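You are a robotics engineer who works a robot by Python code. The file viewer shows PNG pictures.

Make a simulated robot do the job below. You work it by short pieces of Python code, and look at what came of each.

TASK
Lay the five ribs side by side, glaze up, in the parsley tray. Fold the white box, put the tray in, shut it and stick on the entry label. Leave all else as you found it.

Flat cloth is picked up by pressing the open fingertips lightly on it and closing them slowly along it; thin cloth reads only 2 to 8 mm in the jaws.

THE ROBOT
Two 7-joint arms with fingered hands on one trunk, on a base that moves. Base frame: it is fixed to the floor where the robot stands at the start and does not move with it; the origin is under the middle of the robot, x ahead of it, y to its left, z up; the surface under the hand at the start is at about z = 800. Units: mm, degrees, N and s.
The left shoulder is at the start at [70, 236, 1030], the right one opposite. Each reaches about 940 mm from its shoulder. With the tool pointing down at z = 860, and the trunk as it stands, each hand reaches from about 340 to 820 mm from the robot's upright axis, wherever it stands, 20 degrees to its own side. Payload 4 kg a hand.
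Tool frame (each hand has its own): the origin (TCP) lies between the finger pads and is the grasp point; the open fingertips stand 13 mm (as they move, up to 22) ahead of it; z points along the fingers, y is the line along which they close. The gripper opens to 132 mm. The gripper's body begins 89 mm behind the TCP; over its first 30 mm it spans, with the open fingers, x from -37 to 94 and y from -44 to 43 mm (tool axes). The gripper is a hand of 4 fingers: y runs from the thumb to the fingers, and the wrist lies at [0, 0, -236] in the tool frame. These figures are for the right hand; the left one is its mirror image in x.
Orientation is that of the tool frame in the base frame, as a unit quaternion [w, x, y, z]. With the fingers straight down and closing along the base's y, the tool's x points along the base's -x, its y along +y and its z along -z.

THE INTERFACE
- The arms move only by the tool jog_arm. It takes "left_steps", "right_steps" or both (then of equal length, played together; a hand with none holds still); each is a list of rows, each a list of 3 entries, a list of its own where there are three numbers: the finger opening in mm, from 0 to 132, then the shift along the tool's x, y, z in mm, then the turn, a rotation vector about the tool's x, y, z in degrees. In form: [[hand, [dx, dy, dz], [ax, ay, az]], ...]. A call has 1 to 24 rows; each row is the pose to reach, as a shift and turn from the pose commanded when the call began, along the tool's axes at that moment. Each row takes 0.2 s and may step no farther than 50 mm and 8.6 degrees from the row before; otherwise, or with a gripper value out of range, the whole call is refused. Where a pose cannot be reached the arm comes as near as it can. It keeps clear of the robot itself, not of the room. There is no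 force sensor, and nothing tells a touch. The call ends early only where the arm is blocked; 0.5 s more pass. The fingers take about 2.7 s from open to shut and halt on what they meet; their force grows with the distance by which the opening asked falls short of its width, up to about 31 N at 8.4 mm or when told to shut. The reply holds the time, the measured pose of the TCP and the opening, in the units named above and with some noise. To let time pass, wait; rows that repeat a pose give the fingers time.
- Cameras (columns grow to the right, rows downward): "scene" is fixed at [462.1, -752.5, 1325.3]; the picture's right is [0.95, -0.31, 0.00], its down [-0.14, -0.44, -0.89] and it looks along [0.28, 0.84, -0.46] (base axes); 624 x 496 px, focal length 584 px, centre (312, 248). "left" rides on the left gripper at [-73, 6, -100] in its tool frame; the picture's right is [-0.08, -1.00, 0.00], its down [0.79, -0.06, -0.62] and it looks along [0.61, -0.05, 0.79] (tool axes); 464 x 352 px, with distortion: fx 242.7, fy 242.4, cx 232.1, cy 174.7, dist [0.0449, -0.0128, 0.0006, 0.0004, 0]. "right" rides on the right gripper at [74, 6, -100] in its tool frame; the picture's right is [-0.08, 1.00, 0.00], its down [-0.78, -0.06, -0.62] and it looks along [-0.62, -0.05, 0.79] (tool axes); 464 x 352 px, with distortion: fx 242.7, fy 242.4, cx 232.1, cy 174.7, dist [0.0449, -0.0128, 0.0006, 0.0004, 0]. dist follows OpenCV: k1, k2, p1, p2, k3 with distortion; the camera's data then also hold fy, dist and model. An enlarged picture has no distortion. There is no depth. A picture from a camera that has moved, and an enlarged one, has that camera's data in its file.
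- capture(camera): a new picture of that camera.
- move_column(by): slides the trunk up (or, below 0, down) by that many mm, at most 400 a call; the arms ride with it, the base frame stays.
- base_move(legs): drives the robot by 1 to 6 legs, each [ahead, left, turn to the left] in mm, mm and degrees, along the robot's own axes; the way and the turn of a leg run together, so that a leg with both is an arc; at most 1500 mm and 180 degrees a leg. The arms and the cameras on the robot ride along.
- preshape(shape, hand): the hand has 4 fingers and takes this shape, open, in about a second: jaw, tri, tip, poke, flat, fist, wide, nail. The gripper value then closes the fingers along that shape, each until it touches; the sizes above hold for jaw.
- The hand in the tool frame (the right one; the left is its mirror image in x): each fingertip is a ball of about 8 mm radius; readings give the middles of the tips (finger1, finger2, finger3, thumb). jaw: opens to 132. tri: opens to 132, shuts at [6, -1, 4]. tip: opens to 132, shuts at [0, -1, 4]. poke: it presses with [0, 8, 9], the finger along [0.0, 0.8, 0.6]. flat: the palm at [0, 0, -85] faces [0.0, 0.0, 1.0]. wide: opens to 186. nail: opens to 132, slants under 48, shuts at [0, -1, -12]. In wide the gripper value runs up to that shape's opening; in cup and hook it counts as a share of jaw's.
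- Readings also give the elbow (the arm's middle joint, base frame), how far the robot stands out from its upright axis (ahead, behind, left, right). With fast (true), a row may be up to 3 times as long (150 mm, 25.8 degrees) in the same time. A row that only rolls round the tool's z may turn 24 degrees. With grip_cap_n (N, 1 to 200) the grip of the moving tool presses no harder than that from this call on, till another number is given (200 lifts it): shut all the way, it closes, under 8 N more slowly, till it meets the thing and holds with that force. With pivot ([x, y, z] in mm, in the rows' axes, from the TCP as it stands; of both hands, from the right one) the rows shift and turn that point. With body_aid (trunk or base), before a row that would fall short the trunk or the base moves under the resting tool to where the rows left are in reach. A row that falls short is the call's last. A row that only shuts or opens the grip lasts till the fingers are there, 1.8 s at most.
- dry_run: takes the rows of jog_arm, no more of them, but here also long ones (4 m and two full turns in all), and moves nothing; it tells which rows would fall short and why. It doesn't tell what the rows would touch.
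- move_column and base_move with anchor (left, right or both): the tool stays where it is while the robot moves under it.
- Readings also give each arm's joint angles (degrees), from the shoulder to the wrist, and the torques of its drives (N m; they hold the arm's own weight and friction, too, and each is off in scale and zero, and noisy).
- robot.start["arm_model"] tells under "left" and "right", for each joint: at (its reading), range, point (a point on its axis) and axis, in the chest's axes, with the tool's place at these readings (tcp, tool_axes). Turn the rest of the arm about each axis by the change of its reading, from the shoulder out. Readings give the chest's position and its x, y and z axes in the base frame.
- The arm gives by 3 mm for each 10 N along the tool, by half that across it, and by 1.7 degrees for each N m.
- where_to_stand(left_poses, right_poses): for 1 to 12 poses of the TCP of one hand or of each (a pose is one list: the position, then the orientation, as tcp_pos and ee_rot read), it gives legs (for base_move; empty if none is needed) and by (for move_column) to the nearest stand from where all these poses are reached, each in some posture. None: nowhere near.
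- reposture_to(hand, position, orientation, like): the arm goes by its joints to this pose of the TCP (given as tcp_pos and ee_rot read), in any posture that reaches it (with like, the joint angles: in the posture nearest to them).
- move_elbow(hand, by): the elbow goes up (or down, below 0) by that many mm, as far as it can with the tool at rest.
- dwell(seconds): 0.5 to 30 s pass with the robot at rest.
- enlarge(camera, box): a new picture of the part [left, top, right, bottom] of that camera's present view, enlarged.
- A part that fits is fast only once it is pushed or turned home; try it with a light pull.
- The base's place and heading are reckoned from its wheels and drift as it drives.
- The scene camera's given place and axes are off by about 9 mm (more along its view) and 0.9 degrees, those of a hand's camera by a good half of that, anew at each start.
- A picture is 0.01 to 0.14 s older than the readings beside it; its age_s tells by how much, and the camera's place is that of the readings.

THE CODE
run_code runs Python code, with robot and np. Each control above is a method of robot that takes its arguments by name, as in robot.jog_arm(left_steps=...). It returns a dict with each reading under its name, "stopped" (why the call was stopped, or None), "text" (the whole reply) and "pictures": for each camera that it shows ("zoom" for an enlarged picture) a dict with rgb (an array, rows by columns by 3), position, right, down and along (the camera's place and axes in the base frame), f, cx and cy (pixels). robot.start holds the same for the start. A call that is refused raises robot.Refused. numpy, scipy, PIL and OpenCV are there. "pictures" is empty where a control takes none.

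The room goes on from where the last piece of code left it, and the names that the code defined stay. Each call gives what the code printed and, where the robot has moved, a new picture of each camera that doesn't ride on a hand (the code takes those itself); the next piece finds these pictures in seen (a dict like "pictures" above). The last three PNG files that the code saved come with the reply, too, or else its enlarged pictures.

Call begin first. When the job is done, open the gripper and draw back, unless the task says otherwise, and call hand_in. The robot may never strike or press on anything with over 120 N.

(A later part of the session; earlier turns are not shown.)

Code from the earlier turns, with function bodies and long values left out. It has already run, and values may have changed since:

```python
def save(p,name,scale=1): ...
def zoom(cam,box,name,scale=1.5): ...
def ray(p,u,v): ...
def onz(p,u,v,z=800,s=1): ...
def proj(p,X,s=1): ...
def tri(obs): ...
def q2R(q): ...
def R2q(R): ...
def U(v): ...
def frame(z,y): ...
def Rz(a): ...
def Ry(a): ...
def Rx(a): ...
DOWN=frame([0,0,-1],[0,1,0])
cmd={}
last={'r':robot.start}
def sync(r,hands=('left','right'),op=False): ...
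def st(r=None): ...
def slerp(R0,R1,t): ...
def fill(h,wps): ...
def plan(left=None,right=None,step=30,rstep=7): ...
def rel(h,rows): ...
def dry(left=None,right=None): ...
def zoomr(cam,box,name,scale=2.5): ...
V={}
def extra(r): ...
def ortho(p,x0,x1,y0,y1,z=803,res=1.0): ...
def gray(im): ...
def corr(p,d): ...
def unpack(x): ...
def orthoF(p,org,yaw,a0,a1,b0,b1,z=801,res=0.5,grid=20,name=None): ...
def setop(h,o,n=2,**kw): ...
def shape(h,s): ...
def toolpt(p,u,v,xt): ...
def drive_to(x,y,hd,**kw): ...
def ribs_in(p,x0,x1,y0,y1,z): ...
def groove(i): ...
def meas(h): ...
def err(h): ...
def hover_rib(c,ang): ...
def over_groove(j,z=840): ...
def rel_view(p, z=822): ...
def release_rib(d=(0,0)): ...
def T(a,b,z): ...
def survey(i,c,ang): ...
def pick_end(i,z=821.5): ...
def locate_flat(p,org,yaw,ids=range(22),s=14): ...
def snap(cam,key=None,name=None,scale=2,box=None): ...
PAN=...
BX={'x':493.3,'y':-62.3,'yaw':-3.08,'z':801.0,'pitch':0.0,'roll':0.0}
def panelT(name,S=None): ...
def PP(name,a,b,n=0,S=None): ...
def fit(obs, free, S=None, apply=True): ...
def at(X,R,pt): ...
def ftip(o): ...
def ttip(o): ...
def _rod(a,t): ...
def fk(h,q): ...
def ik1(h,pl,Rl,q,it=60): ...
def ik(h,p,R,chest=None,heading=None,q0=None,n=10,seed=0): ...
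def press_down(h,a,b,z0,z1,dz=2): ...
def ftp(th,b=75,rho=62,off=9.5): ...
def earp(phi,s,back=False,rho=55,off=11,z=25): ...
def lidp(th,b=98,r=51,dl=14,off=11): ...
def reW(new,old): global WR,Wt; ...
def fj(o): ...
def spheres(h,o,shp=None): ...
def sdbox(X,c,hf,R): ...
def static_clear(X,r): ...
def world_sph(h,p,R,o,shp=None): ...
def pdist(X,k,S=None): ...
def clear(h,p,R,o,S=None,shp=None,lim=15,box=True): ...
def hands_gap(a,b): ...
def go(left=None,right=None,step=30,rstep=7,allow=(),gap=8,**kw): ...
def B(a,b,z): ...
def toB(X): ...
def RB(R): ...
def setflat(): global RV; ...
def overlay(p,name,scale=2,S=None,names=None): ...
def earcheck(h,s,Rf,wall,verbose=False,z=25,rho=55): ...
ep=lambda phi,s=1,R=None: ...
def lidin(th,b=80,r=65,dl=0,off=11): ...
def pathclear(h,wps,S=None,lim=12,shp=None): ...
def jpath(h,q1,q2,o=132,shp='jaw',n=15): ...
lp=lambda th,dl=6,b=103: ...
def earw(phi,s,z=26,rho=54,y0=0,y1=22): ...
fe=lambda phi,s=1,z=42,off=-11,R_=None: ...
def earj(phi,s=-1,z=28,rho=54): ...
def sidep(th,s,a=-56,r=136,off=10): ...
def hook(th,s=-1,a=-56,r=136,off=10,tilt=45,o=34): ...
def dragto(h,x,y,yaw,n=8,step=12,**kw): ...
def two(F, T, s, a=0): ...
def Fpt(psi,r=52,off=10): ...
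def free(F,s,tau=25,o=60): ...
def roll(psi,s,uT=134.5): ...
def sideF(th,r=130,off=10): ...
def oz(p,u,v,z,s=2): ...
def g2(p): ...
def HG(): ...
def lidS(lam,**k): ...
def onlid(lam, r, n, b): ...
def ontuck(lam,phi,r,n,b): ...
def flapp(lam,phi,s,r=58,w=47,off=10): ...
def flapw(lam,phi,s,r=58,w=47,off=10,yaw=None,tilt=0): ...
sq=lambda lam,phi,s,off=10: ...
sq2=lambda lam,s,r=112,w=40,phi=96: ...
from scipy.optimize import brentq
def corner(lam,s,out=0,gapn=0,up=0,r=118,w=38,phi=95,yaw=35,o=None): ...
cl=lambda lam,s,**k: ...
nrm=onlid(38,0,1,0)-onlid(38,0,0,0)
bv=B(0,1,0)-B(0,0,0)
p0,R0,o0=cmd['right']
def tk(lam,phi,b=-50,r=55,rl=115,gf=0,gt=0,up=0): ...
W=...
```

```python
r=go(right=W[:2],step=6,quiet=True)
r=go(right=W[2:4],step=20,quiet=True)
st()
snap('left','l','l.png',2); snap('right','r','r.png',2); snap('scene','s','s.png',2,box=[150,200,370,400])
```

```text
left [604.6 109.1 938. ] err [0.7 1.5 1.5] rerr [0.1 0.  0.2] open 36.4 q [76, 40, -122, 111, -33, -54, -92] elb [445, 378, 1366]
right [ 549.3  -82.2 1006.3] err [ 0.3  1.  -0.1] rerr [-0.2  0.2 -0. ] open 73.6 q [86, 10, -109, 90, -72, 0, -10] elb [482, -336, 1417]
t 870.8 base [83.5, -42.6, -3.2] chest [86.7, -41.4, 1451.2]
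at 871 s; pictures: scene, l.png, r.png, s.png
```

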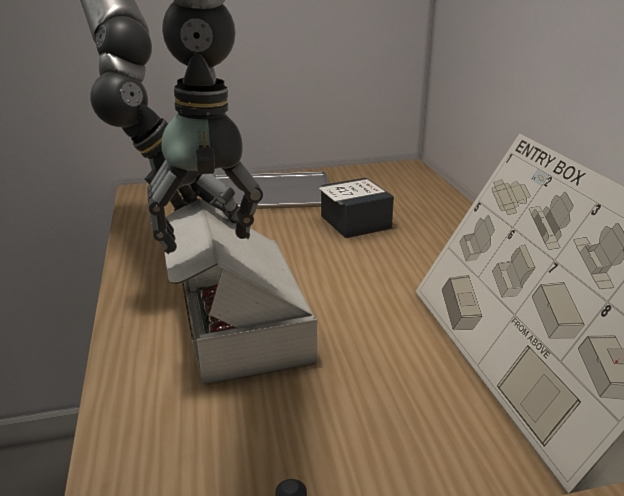

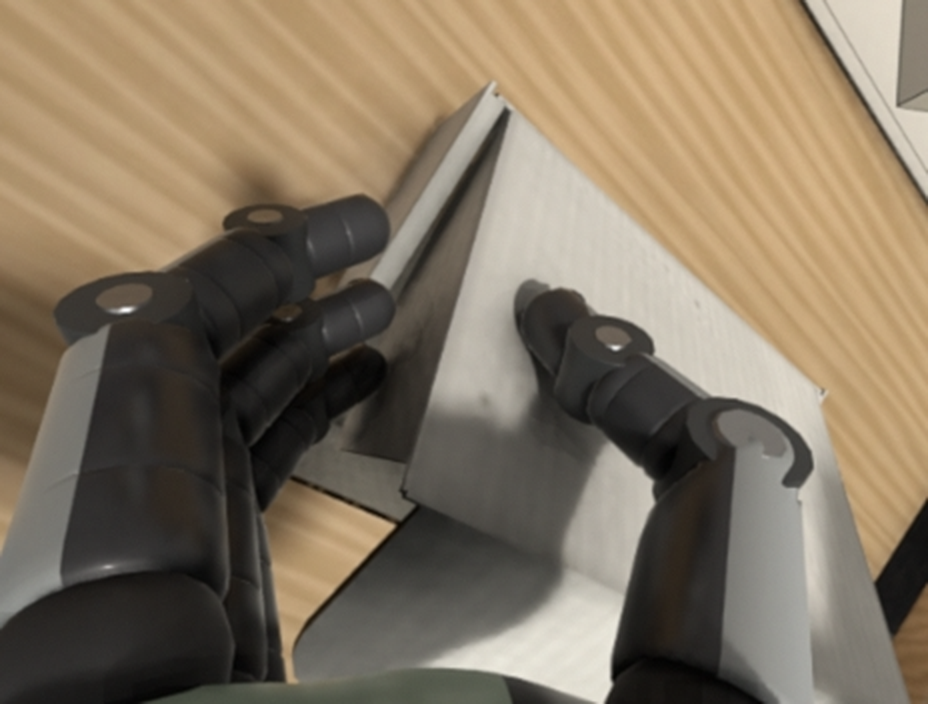

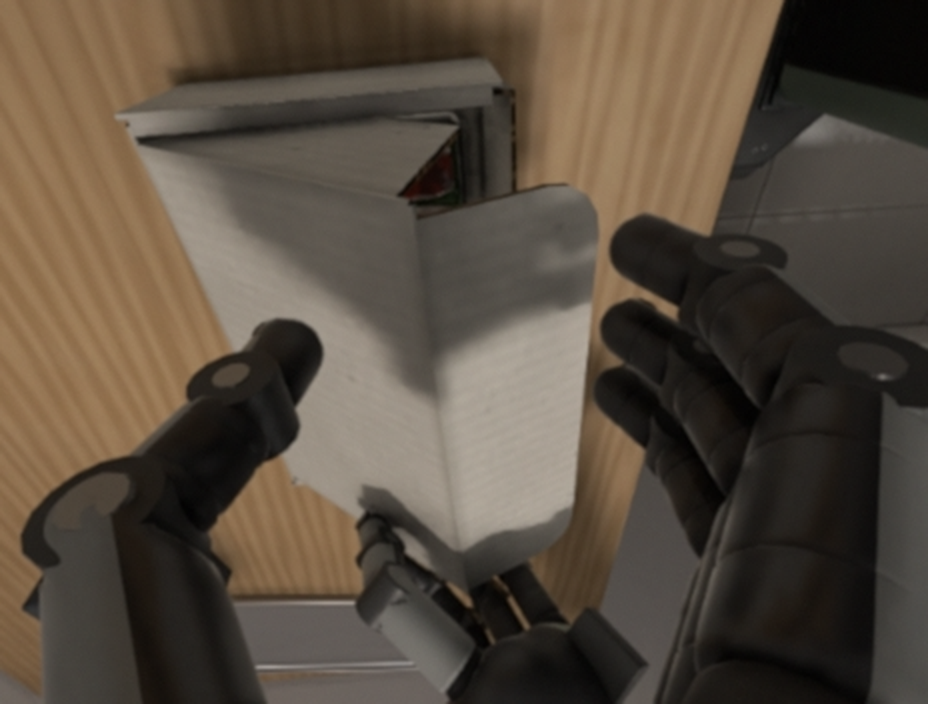

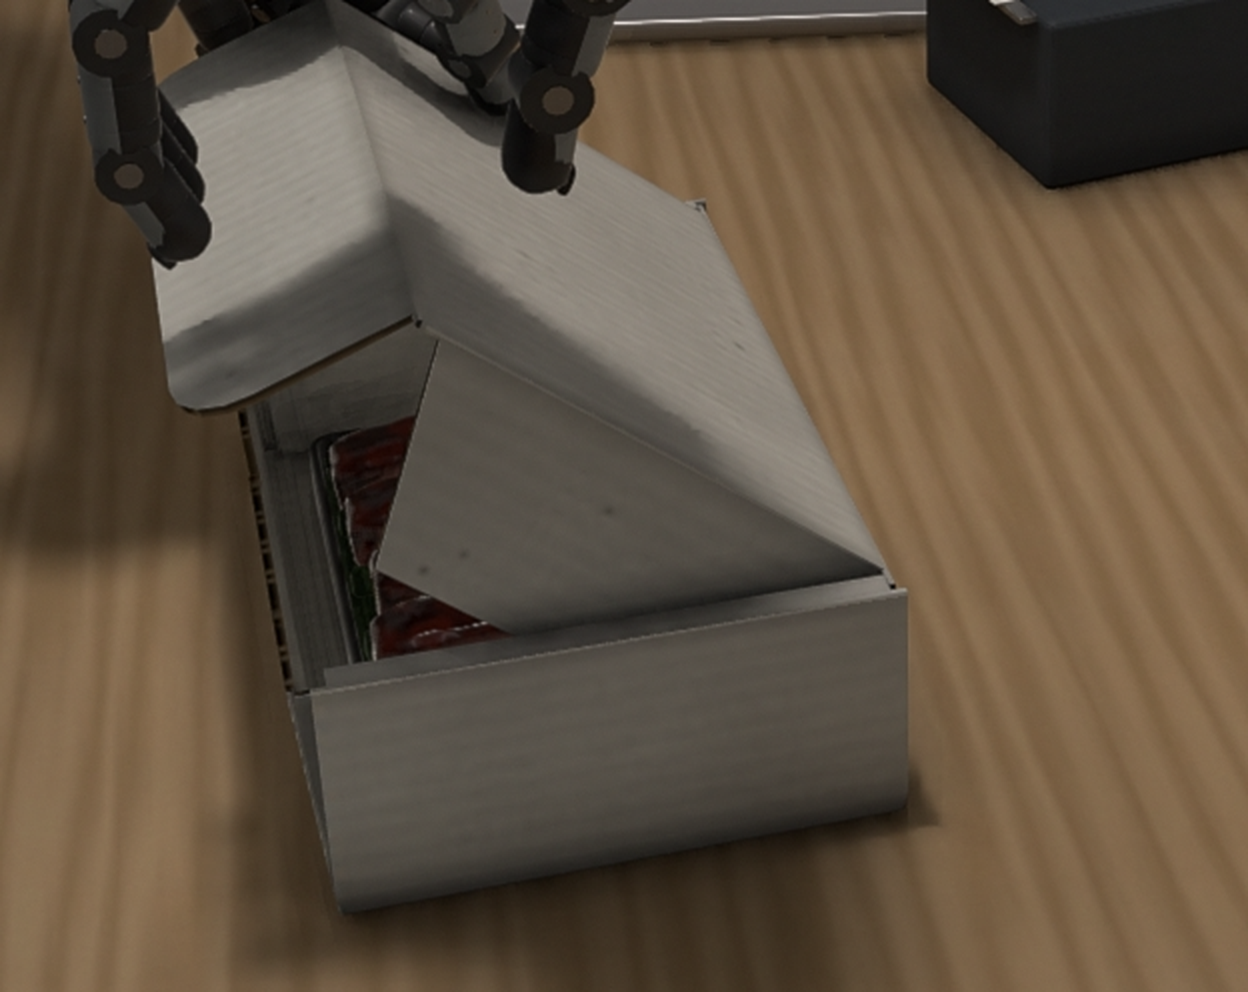

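```python
fit([(V['r'],2,'lid',153,-113,138,139),(V['r'],2,'lid',307,-113,410,201),(V['r'],2,'tuck',307,108,467,586),(V['r'],2,'tuck',376,-88,598,226),(V['r'],2,'flapR',278,-177,458,122),
 (V['l'],2,'lid',153,113,511,110),(V['l'],2,'lid',307,113,404,493),
 (V['s'],2,'lid',153,-113,882,570),(V['s'],2,'lid',307,-113,420,323),(V['s'],2,'lid',307,113,330,3),(V['s'],2,'tuck',376,-88,169,385),(V['s'],2,'flapR',278,-177,377,568)],['back','lid','tuck','flapR'])
print('lam',180-BX['back']-BX['lid'],HG())
overlay(V['s'],'so.png',2); overlay(V['r'],'ro.png',2)
```

```text
{'back': 89.5, 'lid': 52.2, 'tuck': 58.5, 'flapR': 86.4} res [-3.9  2.9 -3.2 -0.1 -1.6  1.   0.9  0.7 -3.2 -0.1  1.   0.3 -1.6 -1.1  0.6 -4.5 -1.  -1.1 -5.1 -6.6 -4.3  3.5 -0.  -0.7]
lam 38.3 [79.646 74.497]
at 871 s; pictures: so.png, ro.png
```

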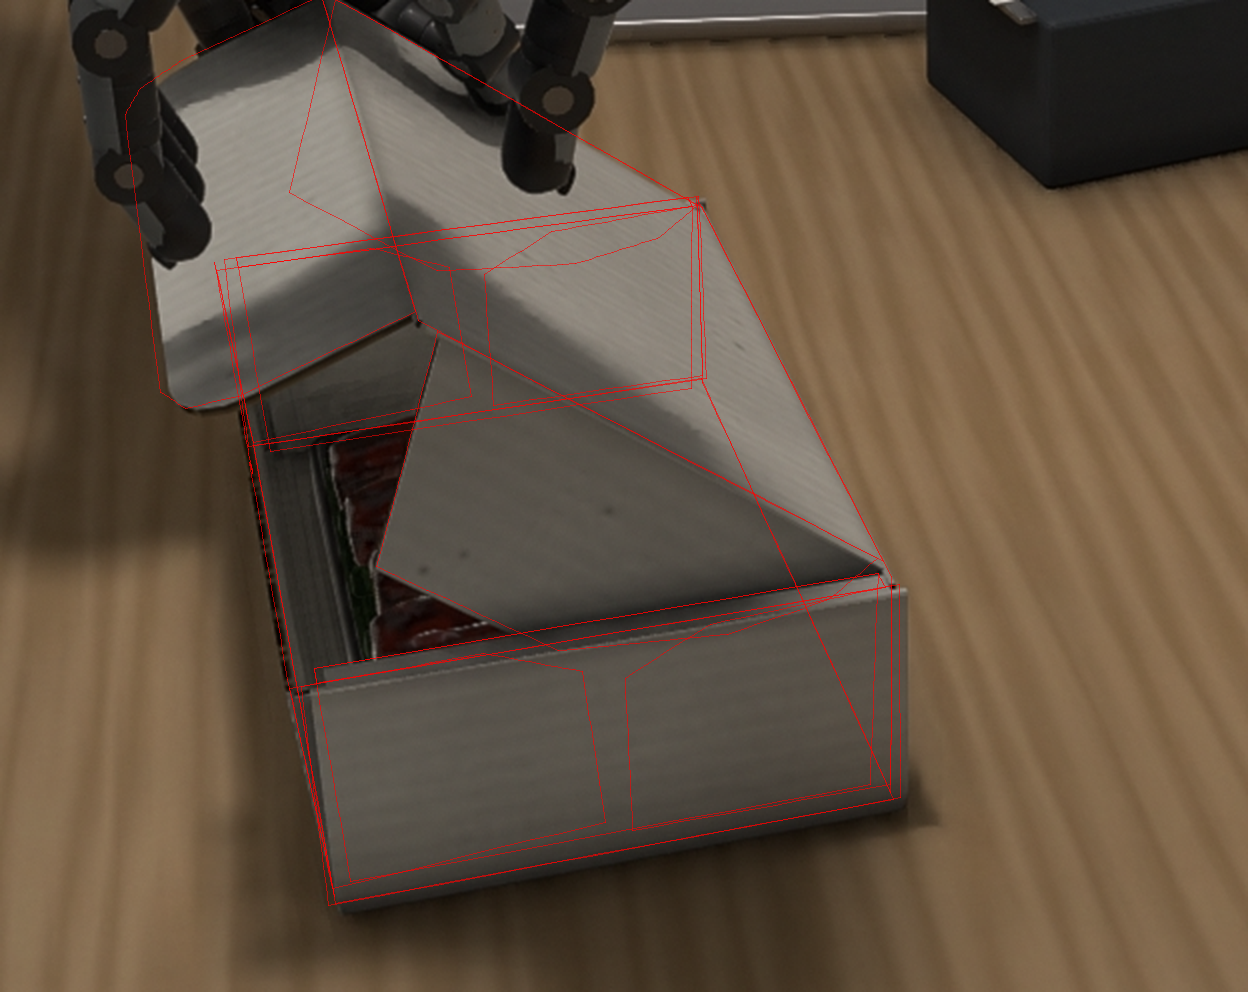

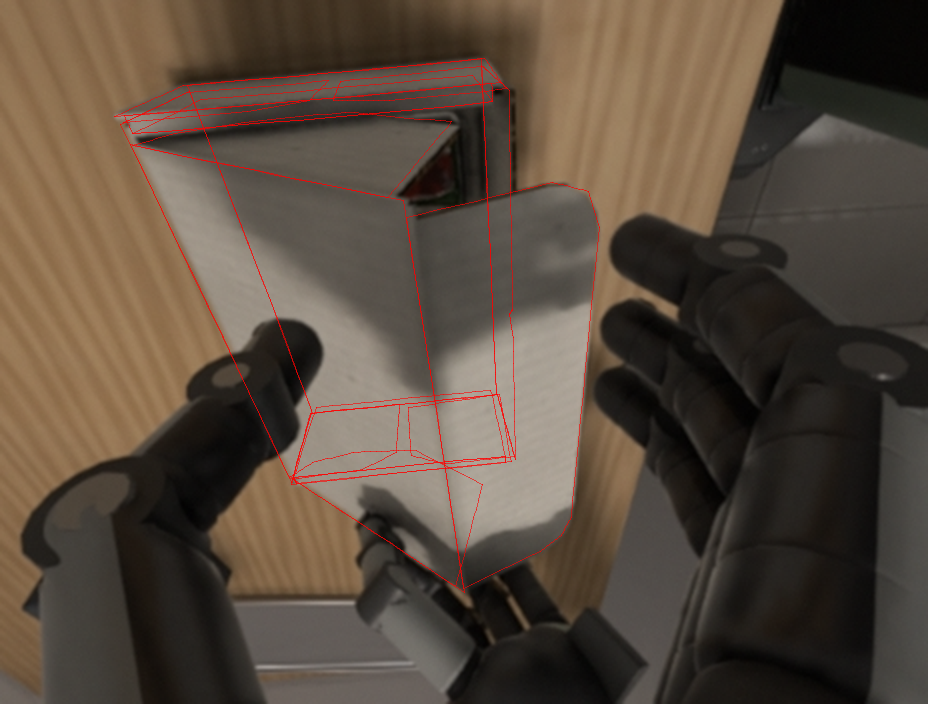

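```python
def tk(lam,phi,b=-30,r=47,o=58,gf=0,gt=0,up=0):
    F=np.array(toB(ontuck(lam,phi,r,9.5+gf,b)))
    rl=brentq(lambda rl:np.linalg.norm(F-np.array(toB(onlid(lam,rl,9.5+gt,b))))-(o+17),40,153)
    T=np.array(toB(onlid(lam,rl,9.5+gt,b)))
    y=F-T; y/=np.linalg.norm(y)
    R_=RB(frame(np.array([-y[2],0,y[0]]),y))
    tk.rl=rl
    return (at(B(*F),R_,ftip(o))+[0,0,up],R_,o)
for lam,phi in ((38,59),(36,68),(33,80),(30,92),(27,102),(24,102),(22,102)):
    p_,R_,o=tk(lam,phi); print(lam,phi,round(tk.rl),np.round(toB(p_)),np.round(R_.apply([0,0,1]),2),np.round(toB(ontuck(lam,phi,69,0,0))),ik('right',p_,R_,q0=[86,10,-109,90,-72,0,-10],n=1),clear('right',p_,R_,o,S=lidS(lam,tuck=phi)))
W=[tk(38,59,up=30),tk(38,59,up=8)]
pathclear('right',W); print(hands_gap(cmd['left'],W[0]),hands_gap(cmd['left'],tk(36,62)))
r=go(right=W,step=15,quiet=True)
r=go(right=[tk(38,59),tk(37,61)],step=4,quiet=True)
st()
snap('right','r','r.png',2); snap('scene','s','s.png',2,box=[150,200,370,400])
```

```text
38 59 126 [-52. -30. 165.] [-0.02  0.   -1.  ] [-106.    0.  145.] [([86, -1, -117, 82, -63, 1, -7], 21, [487, -268, 1411])] {'lid': (-1, 'tT'), 'tuck': (-1, 'fT')}
36 68 124 [-54. -30. 156.] [ 0.09 -0.   -1.  ] [-103.   -0.  128.] [([83, 0, -116, 87, -63, -10, -4], 21, [485, -275, 1399])] {'lid': (-1, 'tT'), 'tuck': (-1, 'fT')}
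33 80 120 [-54. -30. 143.] [ 0.23 -0.01 -0.97] [-97.   0. 108.] [([79, 1, -115, 90, -64, -24, -2], 20, [481, -279, 1376])] {'lid': (-1, 'tT'), 'tuck': (-1, 'fT')}
30 92 113 [-51. -30. 131.] [ 0.33 -0.02 -0.94] [-86.   0.  91.] [([75, 2, -113, 90, -65, -35, -2], 19, [474, -283, 1348])] {'lid': (-1, 'tT'), 'tuck': (-1, 'fT')}
27 102 105 [-47. -30. 120.] [ 0.39 -0.02 -0.92] [-75.   0.  78.] [([69, 3, -110, 89, -66, -43, -6], 18, [463, -290, 1319])] {'lid': (-1, 'tT'), 'tuck': (-1, 'fT')}
24 102 105 [-49. -30. 113.] [ 0.44 -0.02 -0.9 ] [-75.   0.  70.] [([63, 5, -105, 89, -67, -52, -10], 17, [449, -300, 1289])] {'front': (10, 'fT'), 'lid': (-1, 'tT'), 'tuck': (-1, 'fT')}
22 102 105 [-51. -30. 109.] [ 0.47 -0.02 -0.88] [-75.   0.  64.] [([55, 8, -96, 89, -67, -62, -20], 17, [422, -316, 1248])] {'front': (4, 'fT'), 'lid': (-1, 'tT'), 'tuck': (-1, 'fT')}
path 6 {'lid': (5, 'tT', 5), 'tuck': (5, 'fT', 5)}
(46, 'body', 'body') (29, 'body', 'body')
left [604.7 109.1 937.9] err [0.8 1.5 1.4] rerr [0.1 0.1 0.1] open 37.4 q [76, 40, -122, 111, -33, -54, -92] elb [445, 378, 1366]
right [550.9 -30.  964.4] err [ 0.8 -1.9  1.4] rerr [-0.1 -0.1 -0. ] open 57.7 q [82, 2, -111, 83, -68, -7, -8] elb [481, -282, 1388]
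t 874.3 base [83.5, -42.6, -3.2] chest [87.6, -41.1, 1451.4]
at 874 s; pictures: scene, r.png, s.png
```

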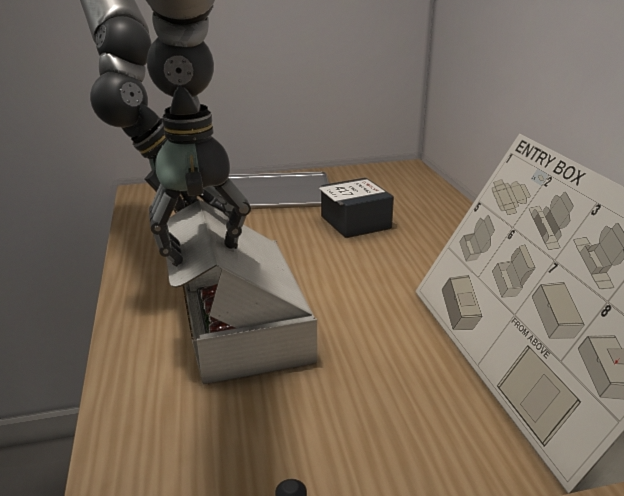

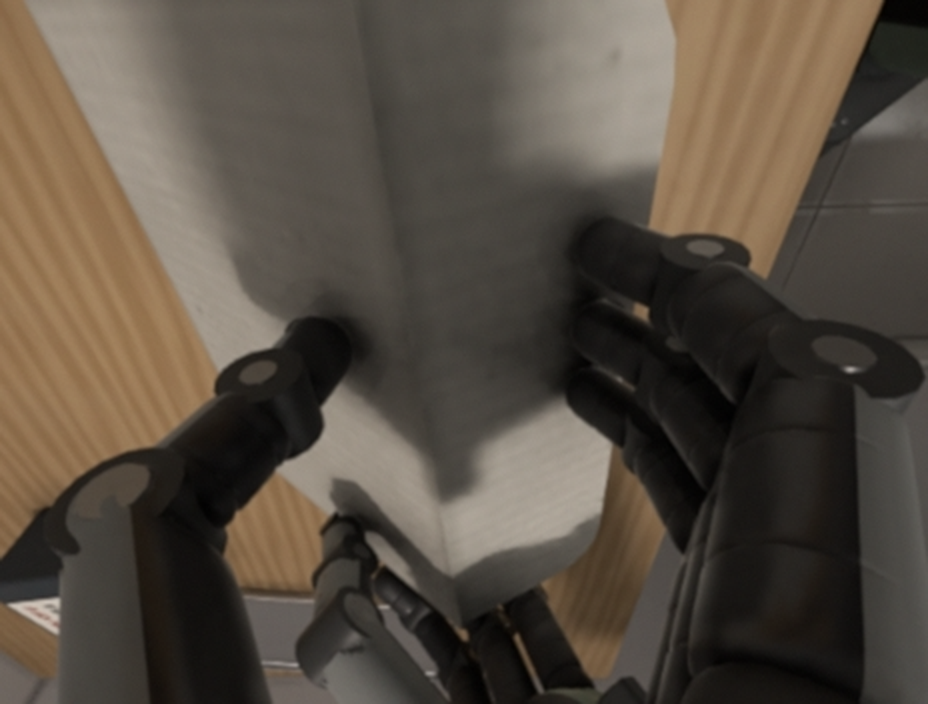

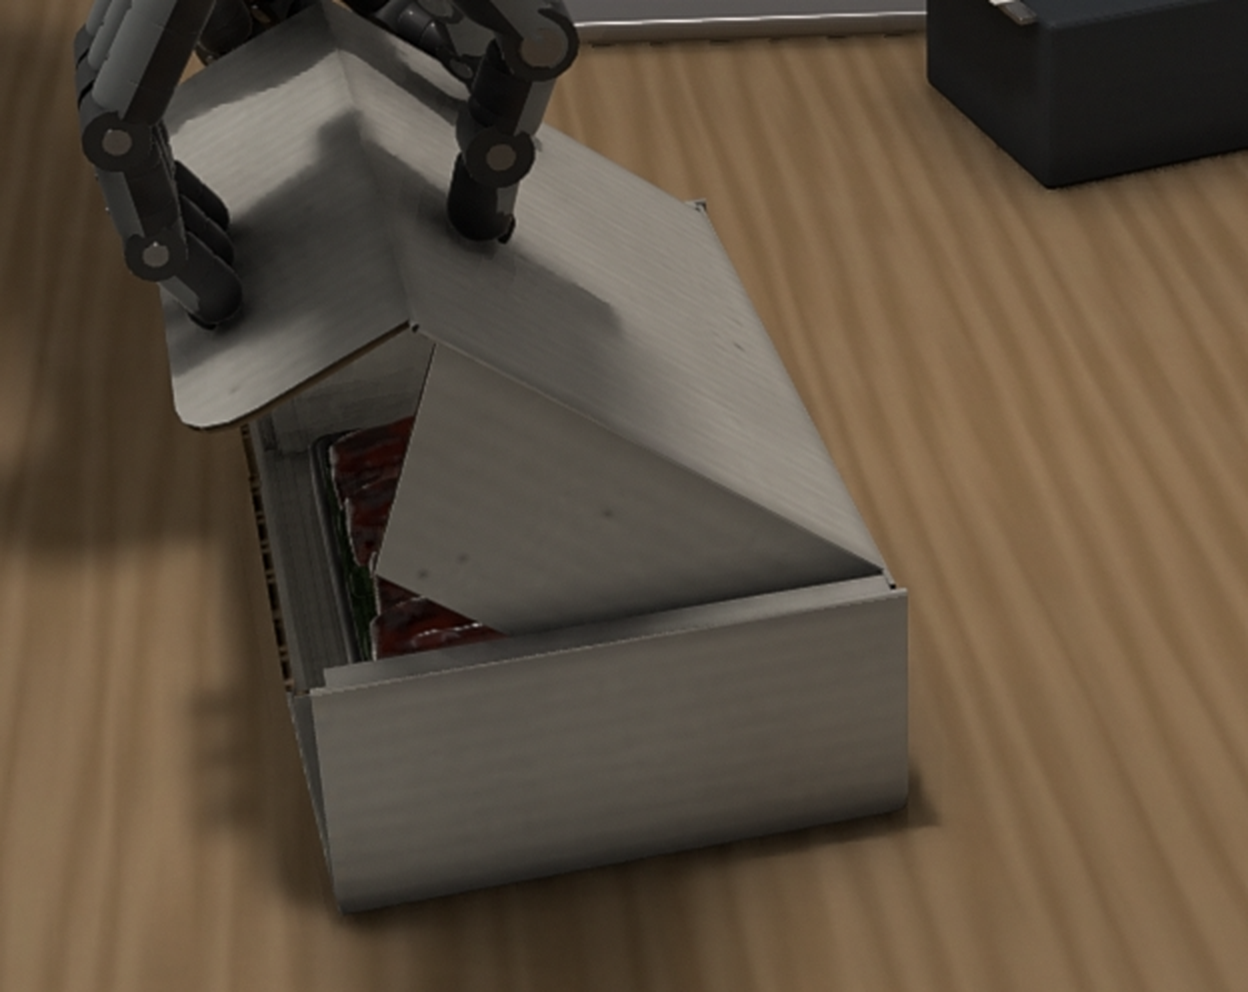

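```python
p0,R0,o0=cmd['left']
W=[(p0+nrm*7+bv*14,R0,38),(p0+nrm*30+bv*30,R0,45),(p0+nrm*60+bv*45+[0,0,10],R0,55)]
pathclear('left',W)
r=go(left=W[:2],step=7,quiet=True); r=go(left=W[2:],step=20,quiet=True)
st()
BX.update(flapL=86.5,lid=53,tuck=62)
def gaps(h,p,R_,o,k):
    X,r_,nm=world_sph(h,np.array(p,float),R_,o,None); d=pdist(X,k,None)-r_
    out={}
    for dd,n_ in zip(d,nm): out[n_]=min(out.get(n_,99),round(float(dd),1))
    return {k:v for k,v in out.items() if v<25}
for yaw in (-6,-9,-12):
    R_=RB(Rz(yaw)*DOWN); p_=B(79+24,-20,50); print(yaw,gaps('left',p_,R_,110,'back'))
ch=np.array(last['r']['chest position'])
for dz in (0,-60,-100,-140):
    c=ch+[0,0,dz]
    print(dz,ik('left',B(103,-20,50),RB(Rz(-10)*DOWN),chest=c,q0=[76,20,-122,60,-50,0,-120],n=1),[ik('right',*tk(l,f)[:2],chest=c,q0=[82,2,-111,83,-68,-7,-8],n=1) for l,f in ((37,61),(22,102))])
snap('left','l','l.png',2)
```

```text
path 7 {'lid': (1, 'tT', 0), 'flapL': (2, 'fT', 0)}
left [642.7 152.4 994.2] err [-0.3  1.7  0.4] rerr [-0.1  0.  -0.4] open 54.5 q [84, 49, -119, 114, -38, -45, -95] elb [425, 421, 1408]
right [550.9 -29.9 964.4] err [ 0.8 -1.8  1.4] rerr [-0.1 -0.1 -0. ] open 57.8 q [82, 2, -111, 84, -68, -7, -8] elb [482, -284, 1386]
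t 877.6 base [83.5, -42.6, -3.2] chest [87.8, -41.0, 1451.4]
-6 {'f0': 18.8, 'f1': -5.6, 'f2': -4.9, 'fT': -3.8, 't0': 21.4, 't1': 4.0, 't2': 4.4, 'tT': 5.8}
-9 {'f0': 19.4, 'f1': -2.1, 'f2': -1.4, 'fT': -0.4, 't0': 20.1, 't1': 0.7, 't2': 1.1, 'tT': 2.5}
-12 {'f0': 20.3, 'f1': 1.4, 'f2': 2.1, 'fT': 3.1, 't0': 19.0, 't1': -2.5, 't2': -2.2, 'tT': -0.8}
0 [([67, -14, -146, 20, -45, 33, -130], 1, [459, 70, 1301])] [[([85, 0, -117, 84, -63, -3, -6], 21, [487, -271, 1407])], [([54, 8, -96, 89, -67, -62, -20], 17, [422, -316, 1248])]]
-60 [([77, -5, -124, 38, -58, 16, -138], 18, [495, 116, 1296])] [[([95, 0, -118, 91, -62, 4, 1], 22, [490, -273, 1407])], [([81, -1, -118, 99, -69, -40, 12], 15, [483, -263, 1323])]]
-100 [([82, -1, -122, 48, -60, 15, -135], 22, [507, 137, 1289])] [[([101, 0, -118, 95, -61, 8, 4], 23, [486, -274, 1406])], [([90, -4, -121, 104, -69, -33, 19], 15, [489, -249, 1338])]]
-140 [([88, 1, -122, 55, -62, 16, -131], 22, [513, 150, 1282])] [[([108, 0, -118, 98, -60, 13, 6], 23, [478, -275, 1403])], [([99, -5, -121, 109, -68, -27, 24], 16, [486, -240, 1349])]]
at 878 s; pictures: scene, l.png
```

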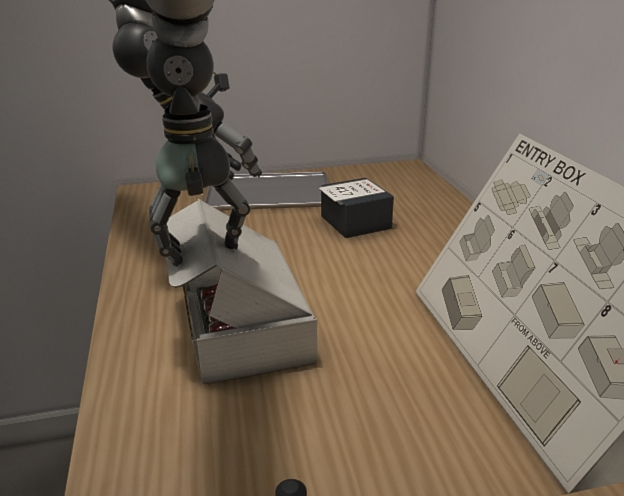

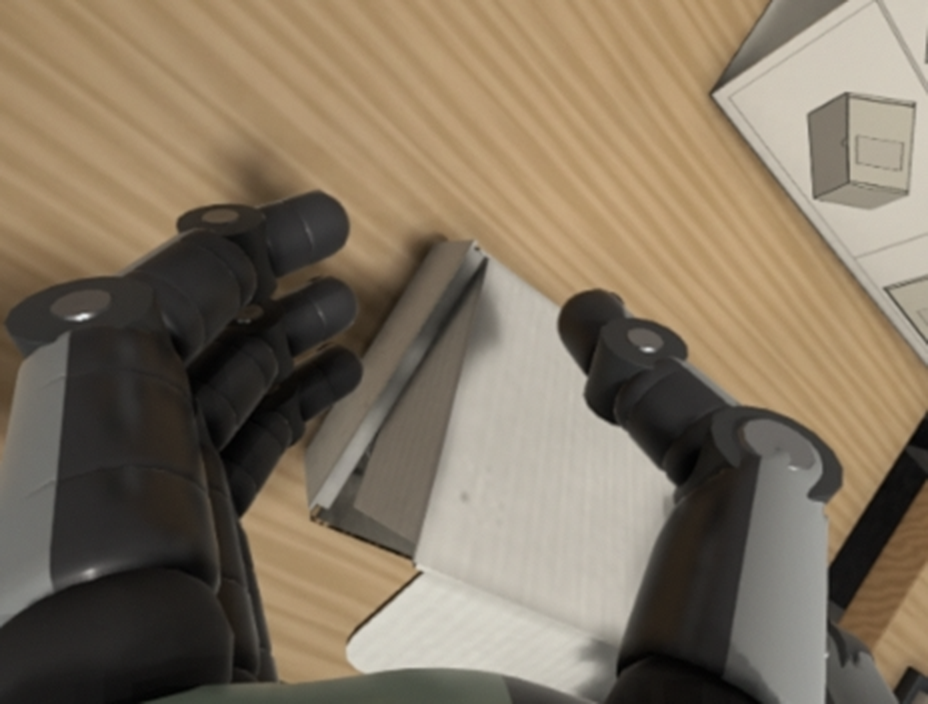

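```python
r=robot.move_column(by=-90,anchor='both'); last['r']=r; print(r['stopped']); st()
def bs(da=0,up=0,b=5,o=120,tilt=6,yaw=-9.5): return (B(79+24+da,b,48+up),RB(Rx(-tilt)*Rz(yaw)*DOWN),o)
print(bs()[1].apply([0,0,1]),gaps('left',*bs(),'back'),clear('left',*bs()))
W=[bs(25,130,b=120,o=80),bs(20,30,b=60,o=110),bs(10,0)]
pathclear('left',W); print([hands_gap(w,cmd['right']) for w in W+[bs()]]); print(ik('left',*bs()[:2],q0=[82,-1,-122,48,-60,15,-135],n=1))
```

```text
None
left [643.2 151.4 996.2] err [0.2 0.7 2.4] rerr [-0.1  0.  -0.4] open 54.4 q [96, 51, -115, 123, -56, -39, -81] elb [418, 427, 1368]
right [550.8 -29.7 964.8] err [ 0.7 -1.6  1.8] rerr [-0.1 -0.1  0.2] open 58.1 q [91, 4, -105, 92, -75, -1, -2] elb [486, -295, 1356]
t 879.5 base [83.5, -42.6, -3.2] chest [85.6, -41.3, 1356.2]
[-0.005 -0.104 -0.995] {'f0': 12.0, 'f1': -1.3, 'f2': -0.1, 'fT': 1.1, 't0': 23.3, 't1': 0.7, 't2': -0.1, 'tT': 1.1} {'back': (-1, 'f1'), 'lid': (-1, 'f1')}
path 21 {'back': (9, 'f1', 20), 'lid': (9, 'f1', 20)}
[(132, 't1', 't1'), (101, 'body', 't1'), (60, 'body', 't1'), (53, 'body', 't1')]
[([82, 7, -119, 54, -55, 14, -136], 28, [508, 187, 1292])]
at 880 s; pictures: scene
```

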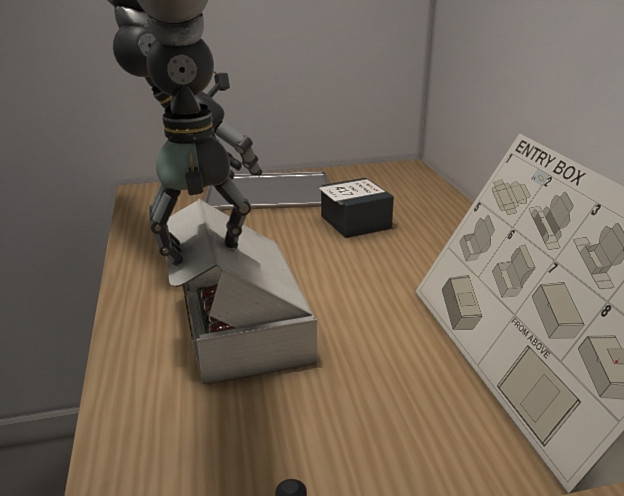

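```python
r=go(left=W,step=22,quiet=True)
r=go(left=[bs(2.5)],step=4,quiet=True)
st()
snap('left','l','l.png',2); overlay(V['l'],'l.png',2); snap('scene','s','s.png',2,box=[150,200,370,400])
```

```text
left [711.   -0.7 851.3] err [0.2 0.3 2.3] rerr [-0.3 -0.1  0. ] open 120.5 q [83, 8, -119, 55, -55, 14, -136] elb [509, 192, 1295]
right [550.6 -29.8 963.7] err [ 0.5 -1.7  0.7] rerr [-0.1  0.   0. ] open 58.0 q [91, 4, -105, 92, -75, -1, -2] elb [486, -295, 1356]
t 884.7 base [83.5, -42.6, -3.2] chest [87.5, -41.5, 1355.8]
at 885 s; pictures: scene, l.png, s.png
```

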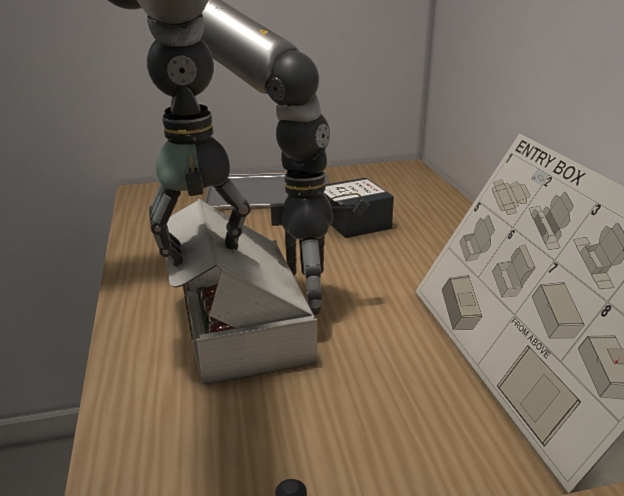

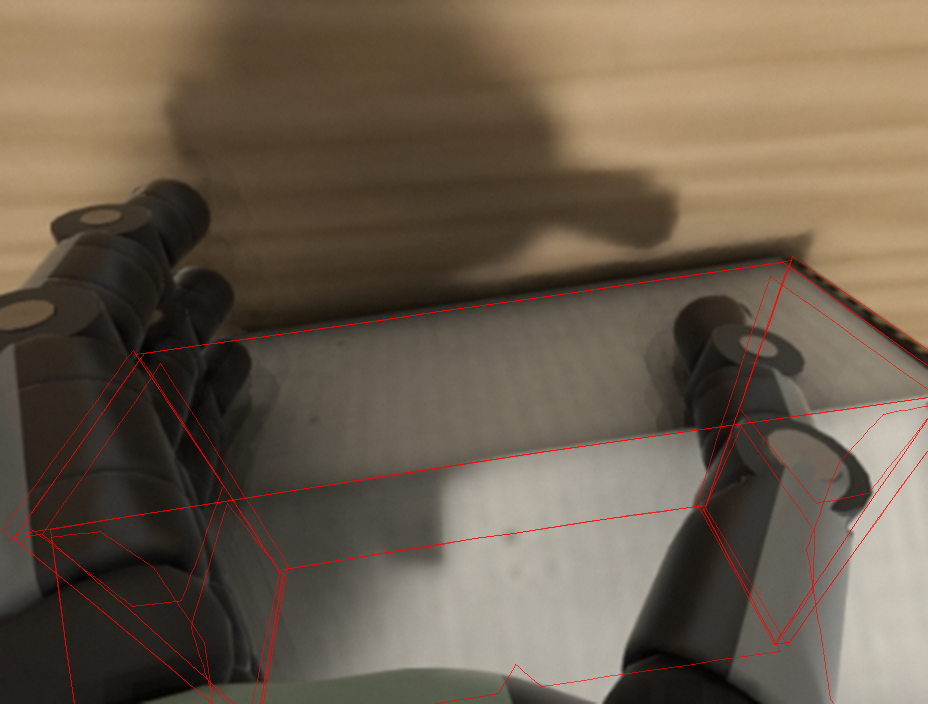

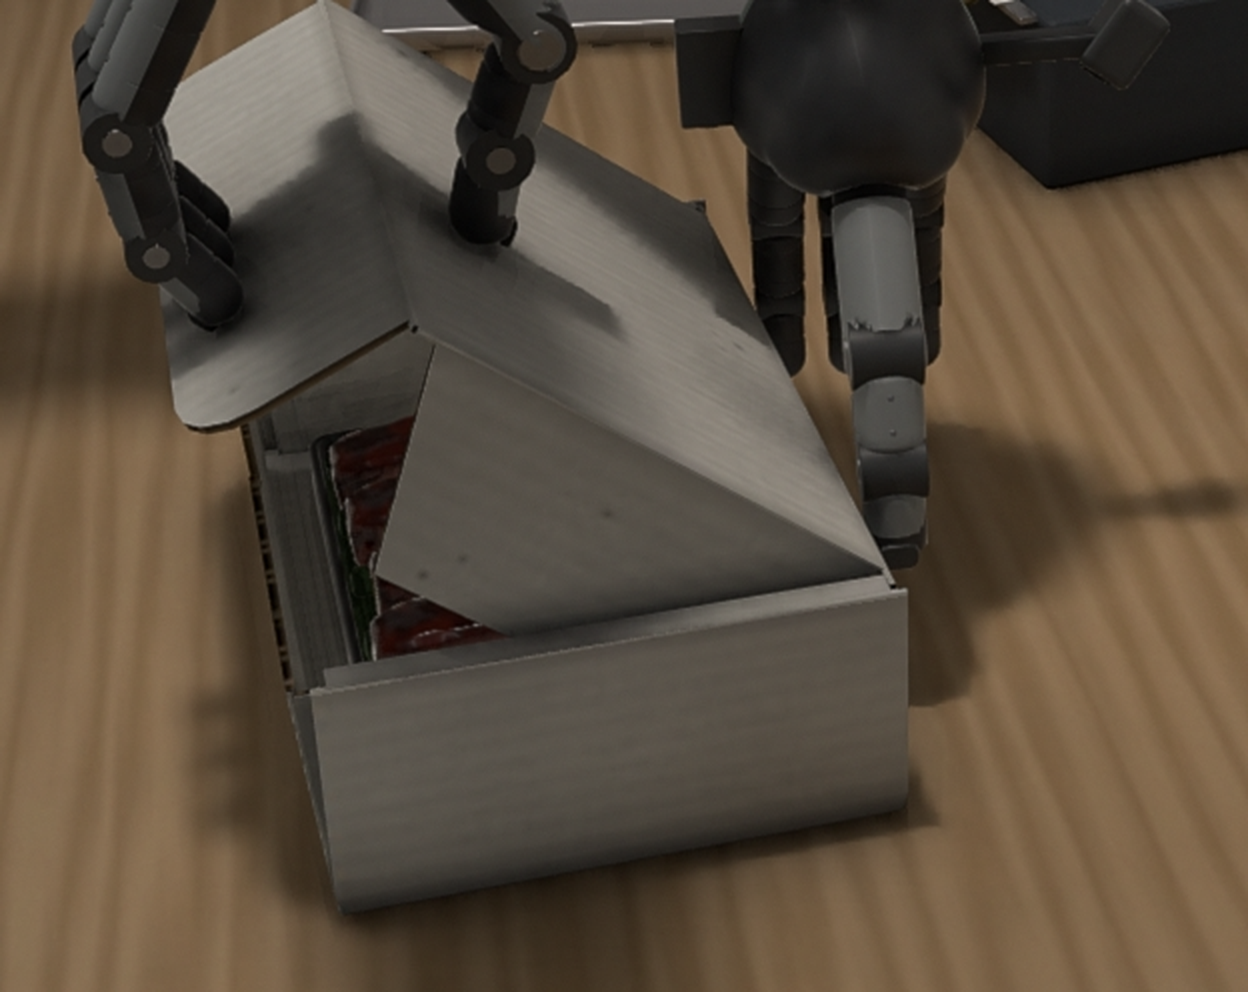

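```python
r=go(left=[bs(0.5)],step=4,quiet=True)
r=go(right=[tk(36,68),tk(34,78),tk(32,88),tk(30.5,96)],step=4,rstep=3,quiet=True)
st()
snap('right','r','r.png',2); snap('scene','s','s.png',2,box=[150,200,370,400]); overlay(V['s'],'so.png',2,S=lidS(30.5,tuck=96))
```

```text
left [709.9   0.1 850.7] err [1.1 1.  1.7] rerr [-0.3  0.  -0. ] open 120.5 q [83, 8, -120, 56, -55, 14, -135] elb [508, 193, 1299]
right [555.9 -30.4 933.5] err [ 0.4 -2.   2.2] rerr [-0.2  0.2  0.1] open 58.4 q [92, 1, -115, 102, -69, -22, 11] elb [487, -277, 1352]
t 887.8 base [83.4, -42.7, -3.2] chest [85.3, -42.4, 1354.8]
at 888 s; pictures: scene, r.png, s.png, so.png
```

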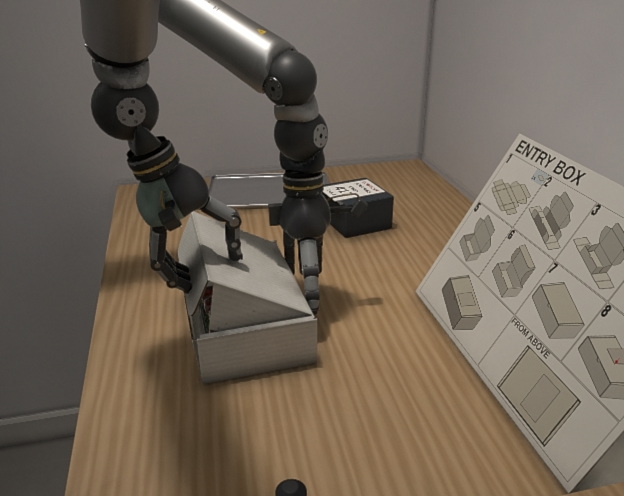

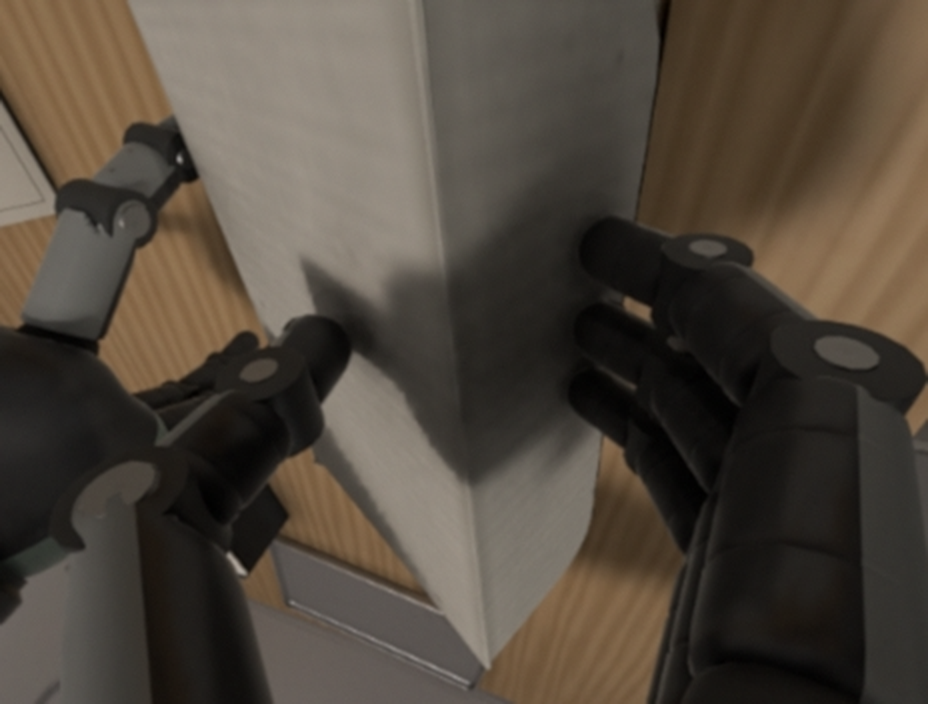

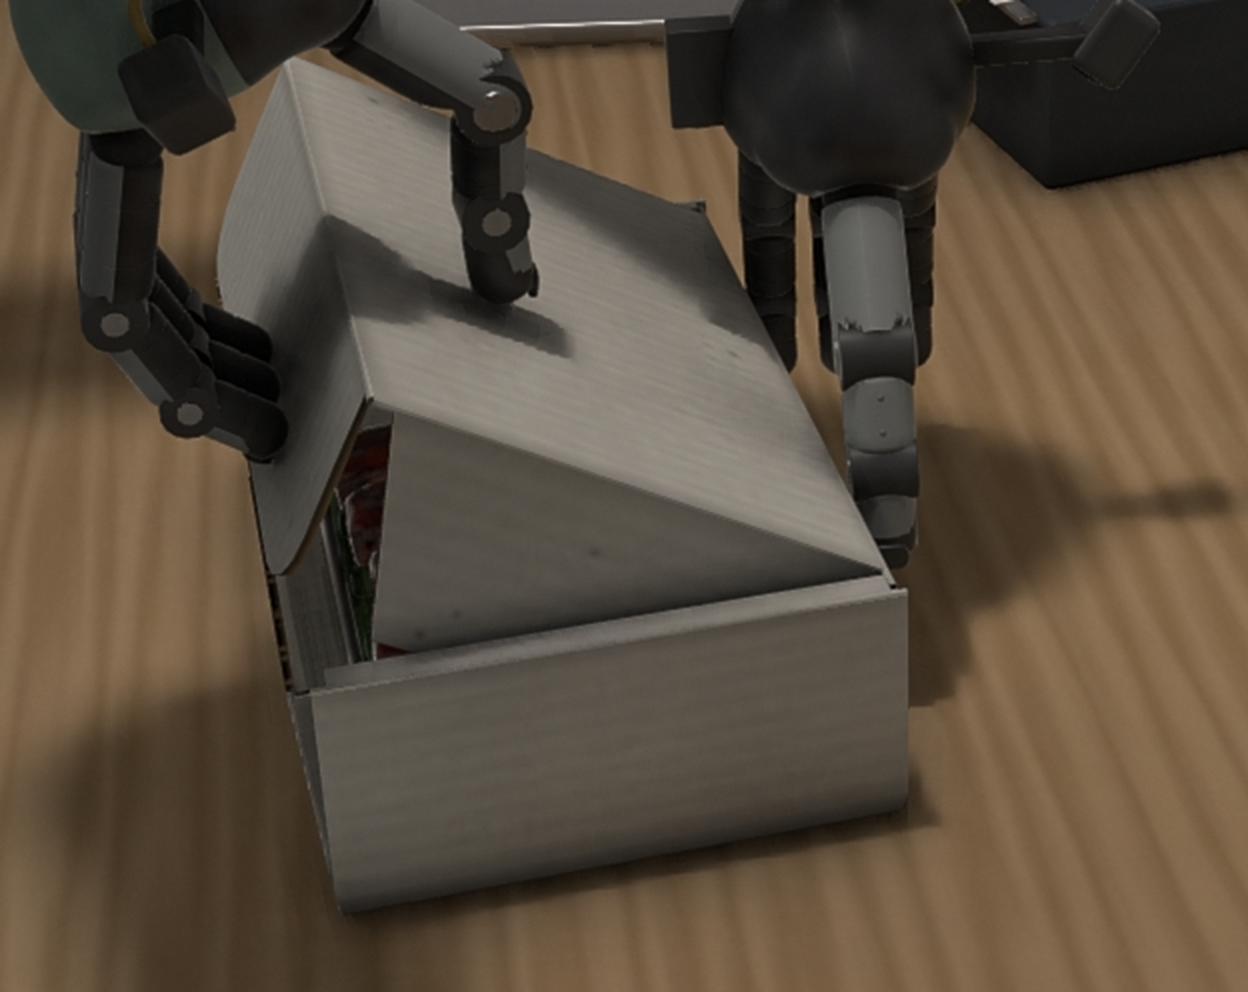

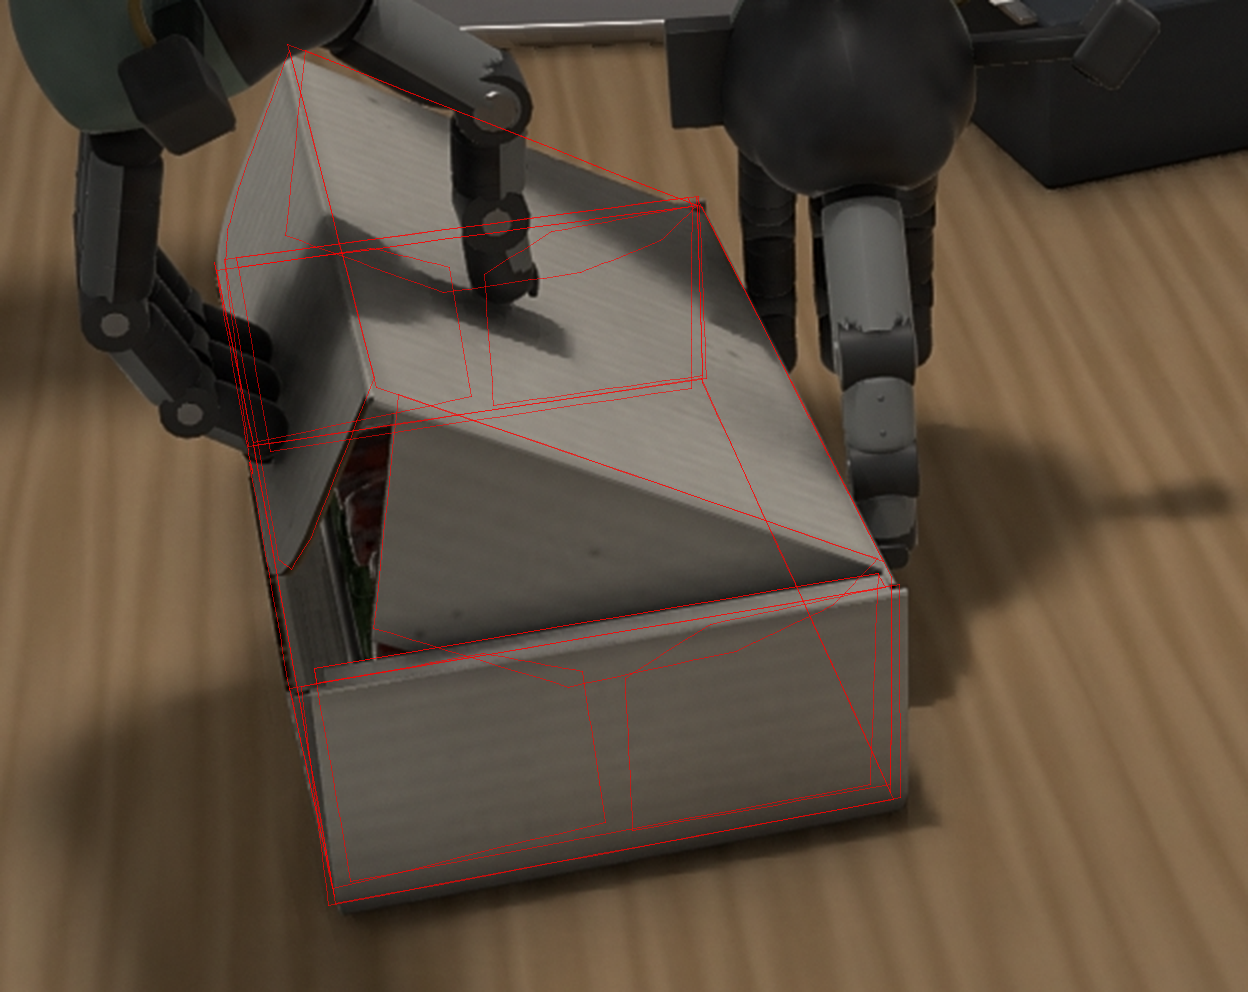

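```python
r=go(right=[tk(30,101),tk(28.5,105)],step=3,rstep=3,quiet=True)
st()
snap('right','r','r.png',2); snap('scene','s','s.png',2,box=[160,240,260,350]); overlay(V['s'],'so.png',2,S=lidS(27.5,tuck=101))
```

```text
left [710.1   0.2 850.4] err [1.3 1.1 1.4] rerr [-0.2  0.   0.1] open 119.9 q [83, 8, -120, 56, -55, 14, -135] elb [508, 193, 1299]
right [559.7 -29.5 925.4] err [-0.5 -0.9  2.2] rerr [-0.2  0.3 -0. ] open 57.9 q [91, 0, -116, 102, -69, -25, 12] elb [486, -275, 1347]
t 889.1 base [83.5, -42.6, -3.2] chest [85.7, -42.5, 1354.8]
at 889 s; pictures: scene, r.png, s.png, so.png
```

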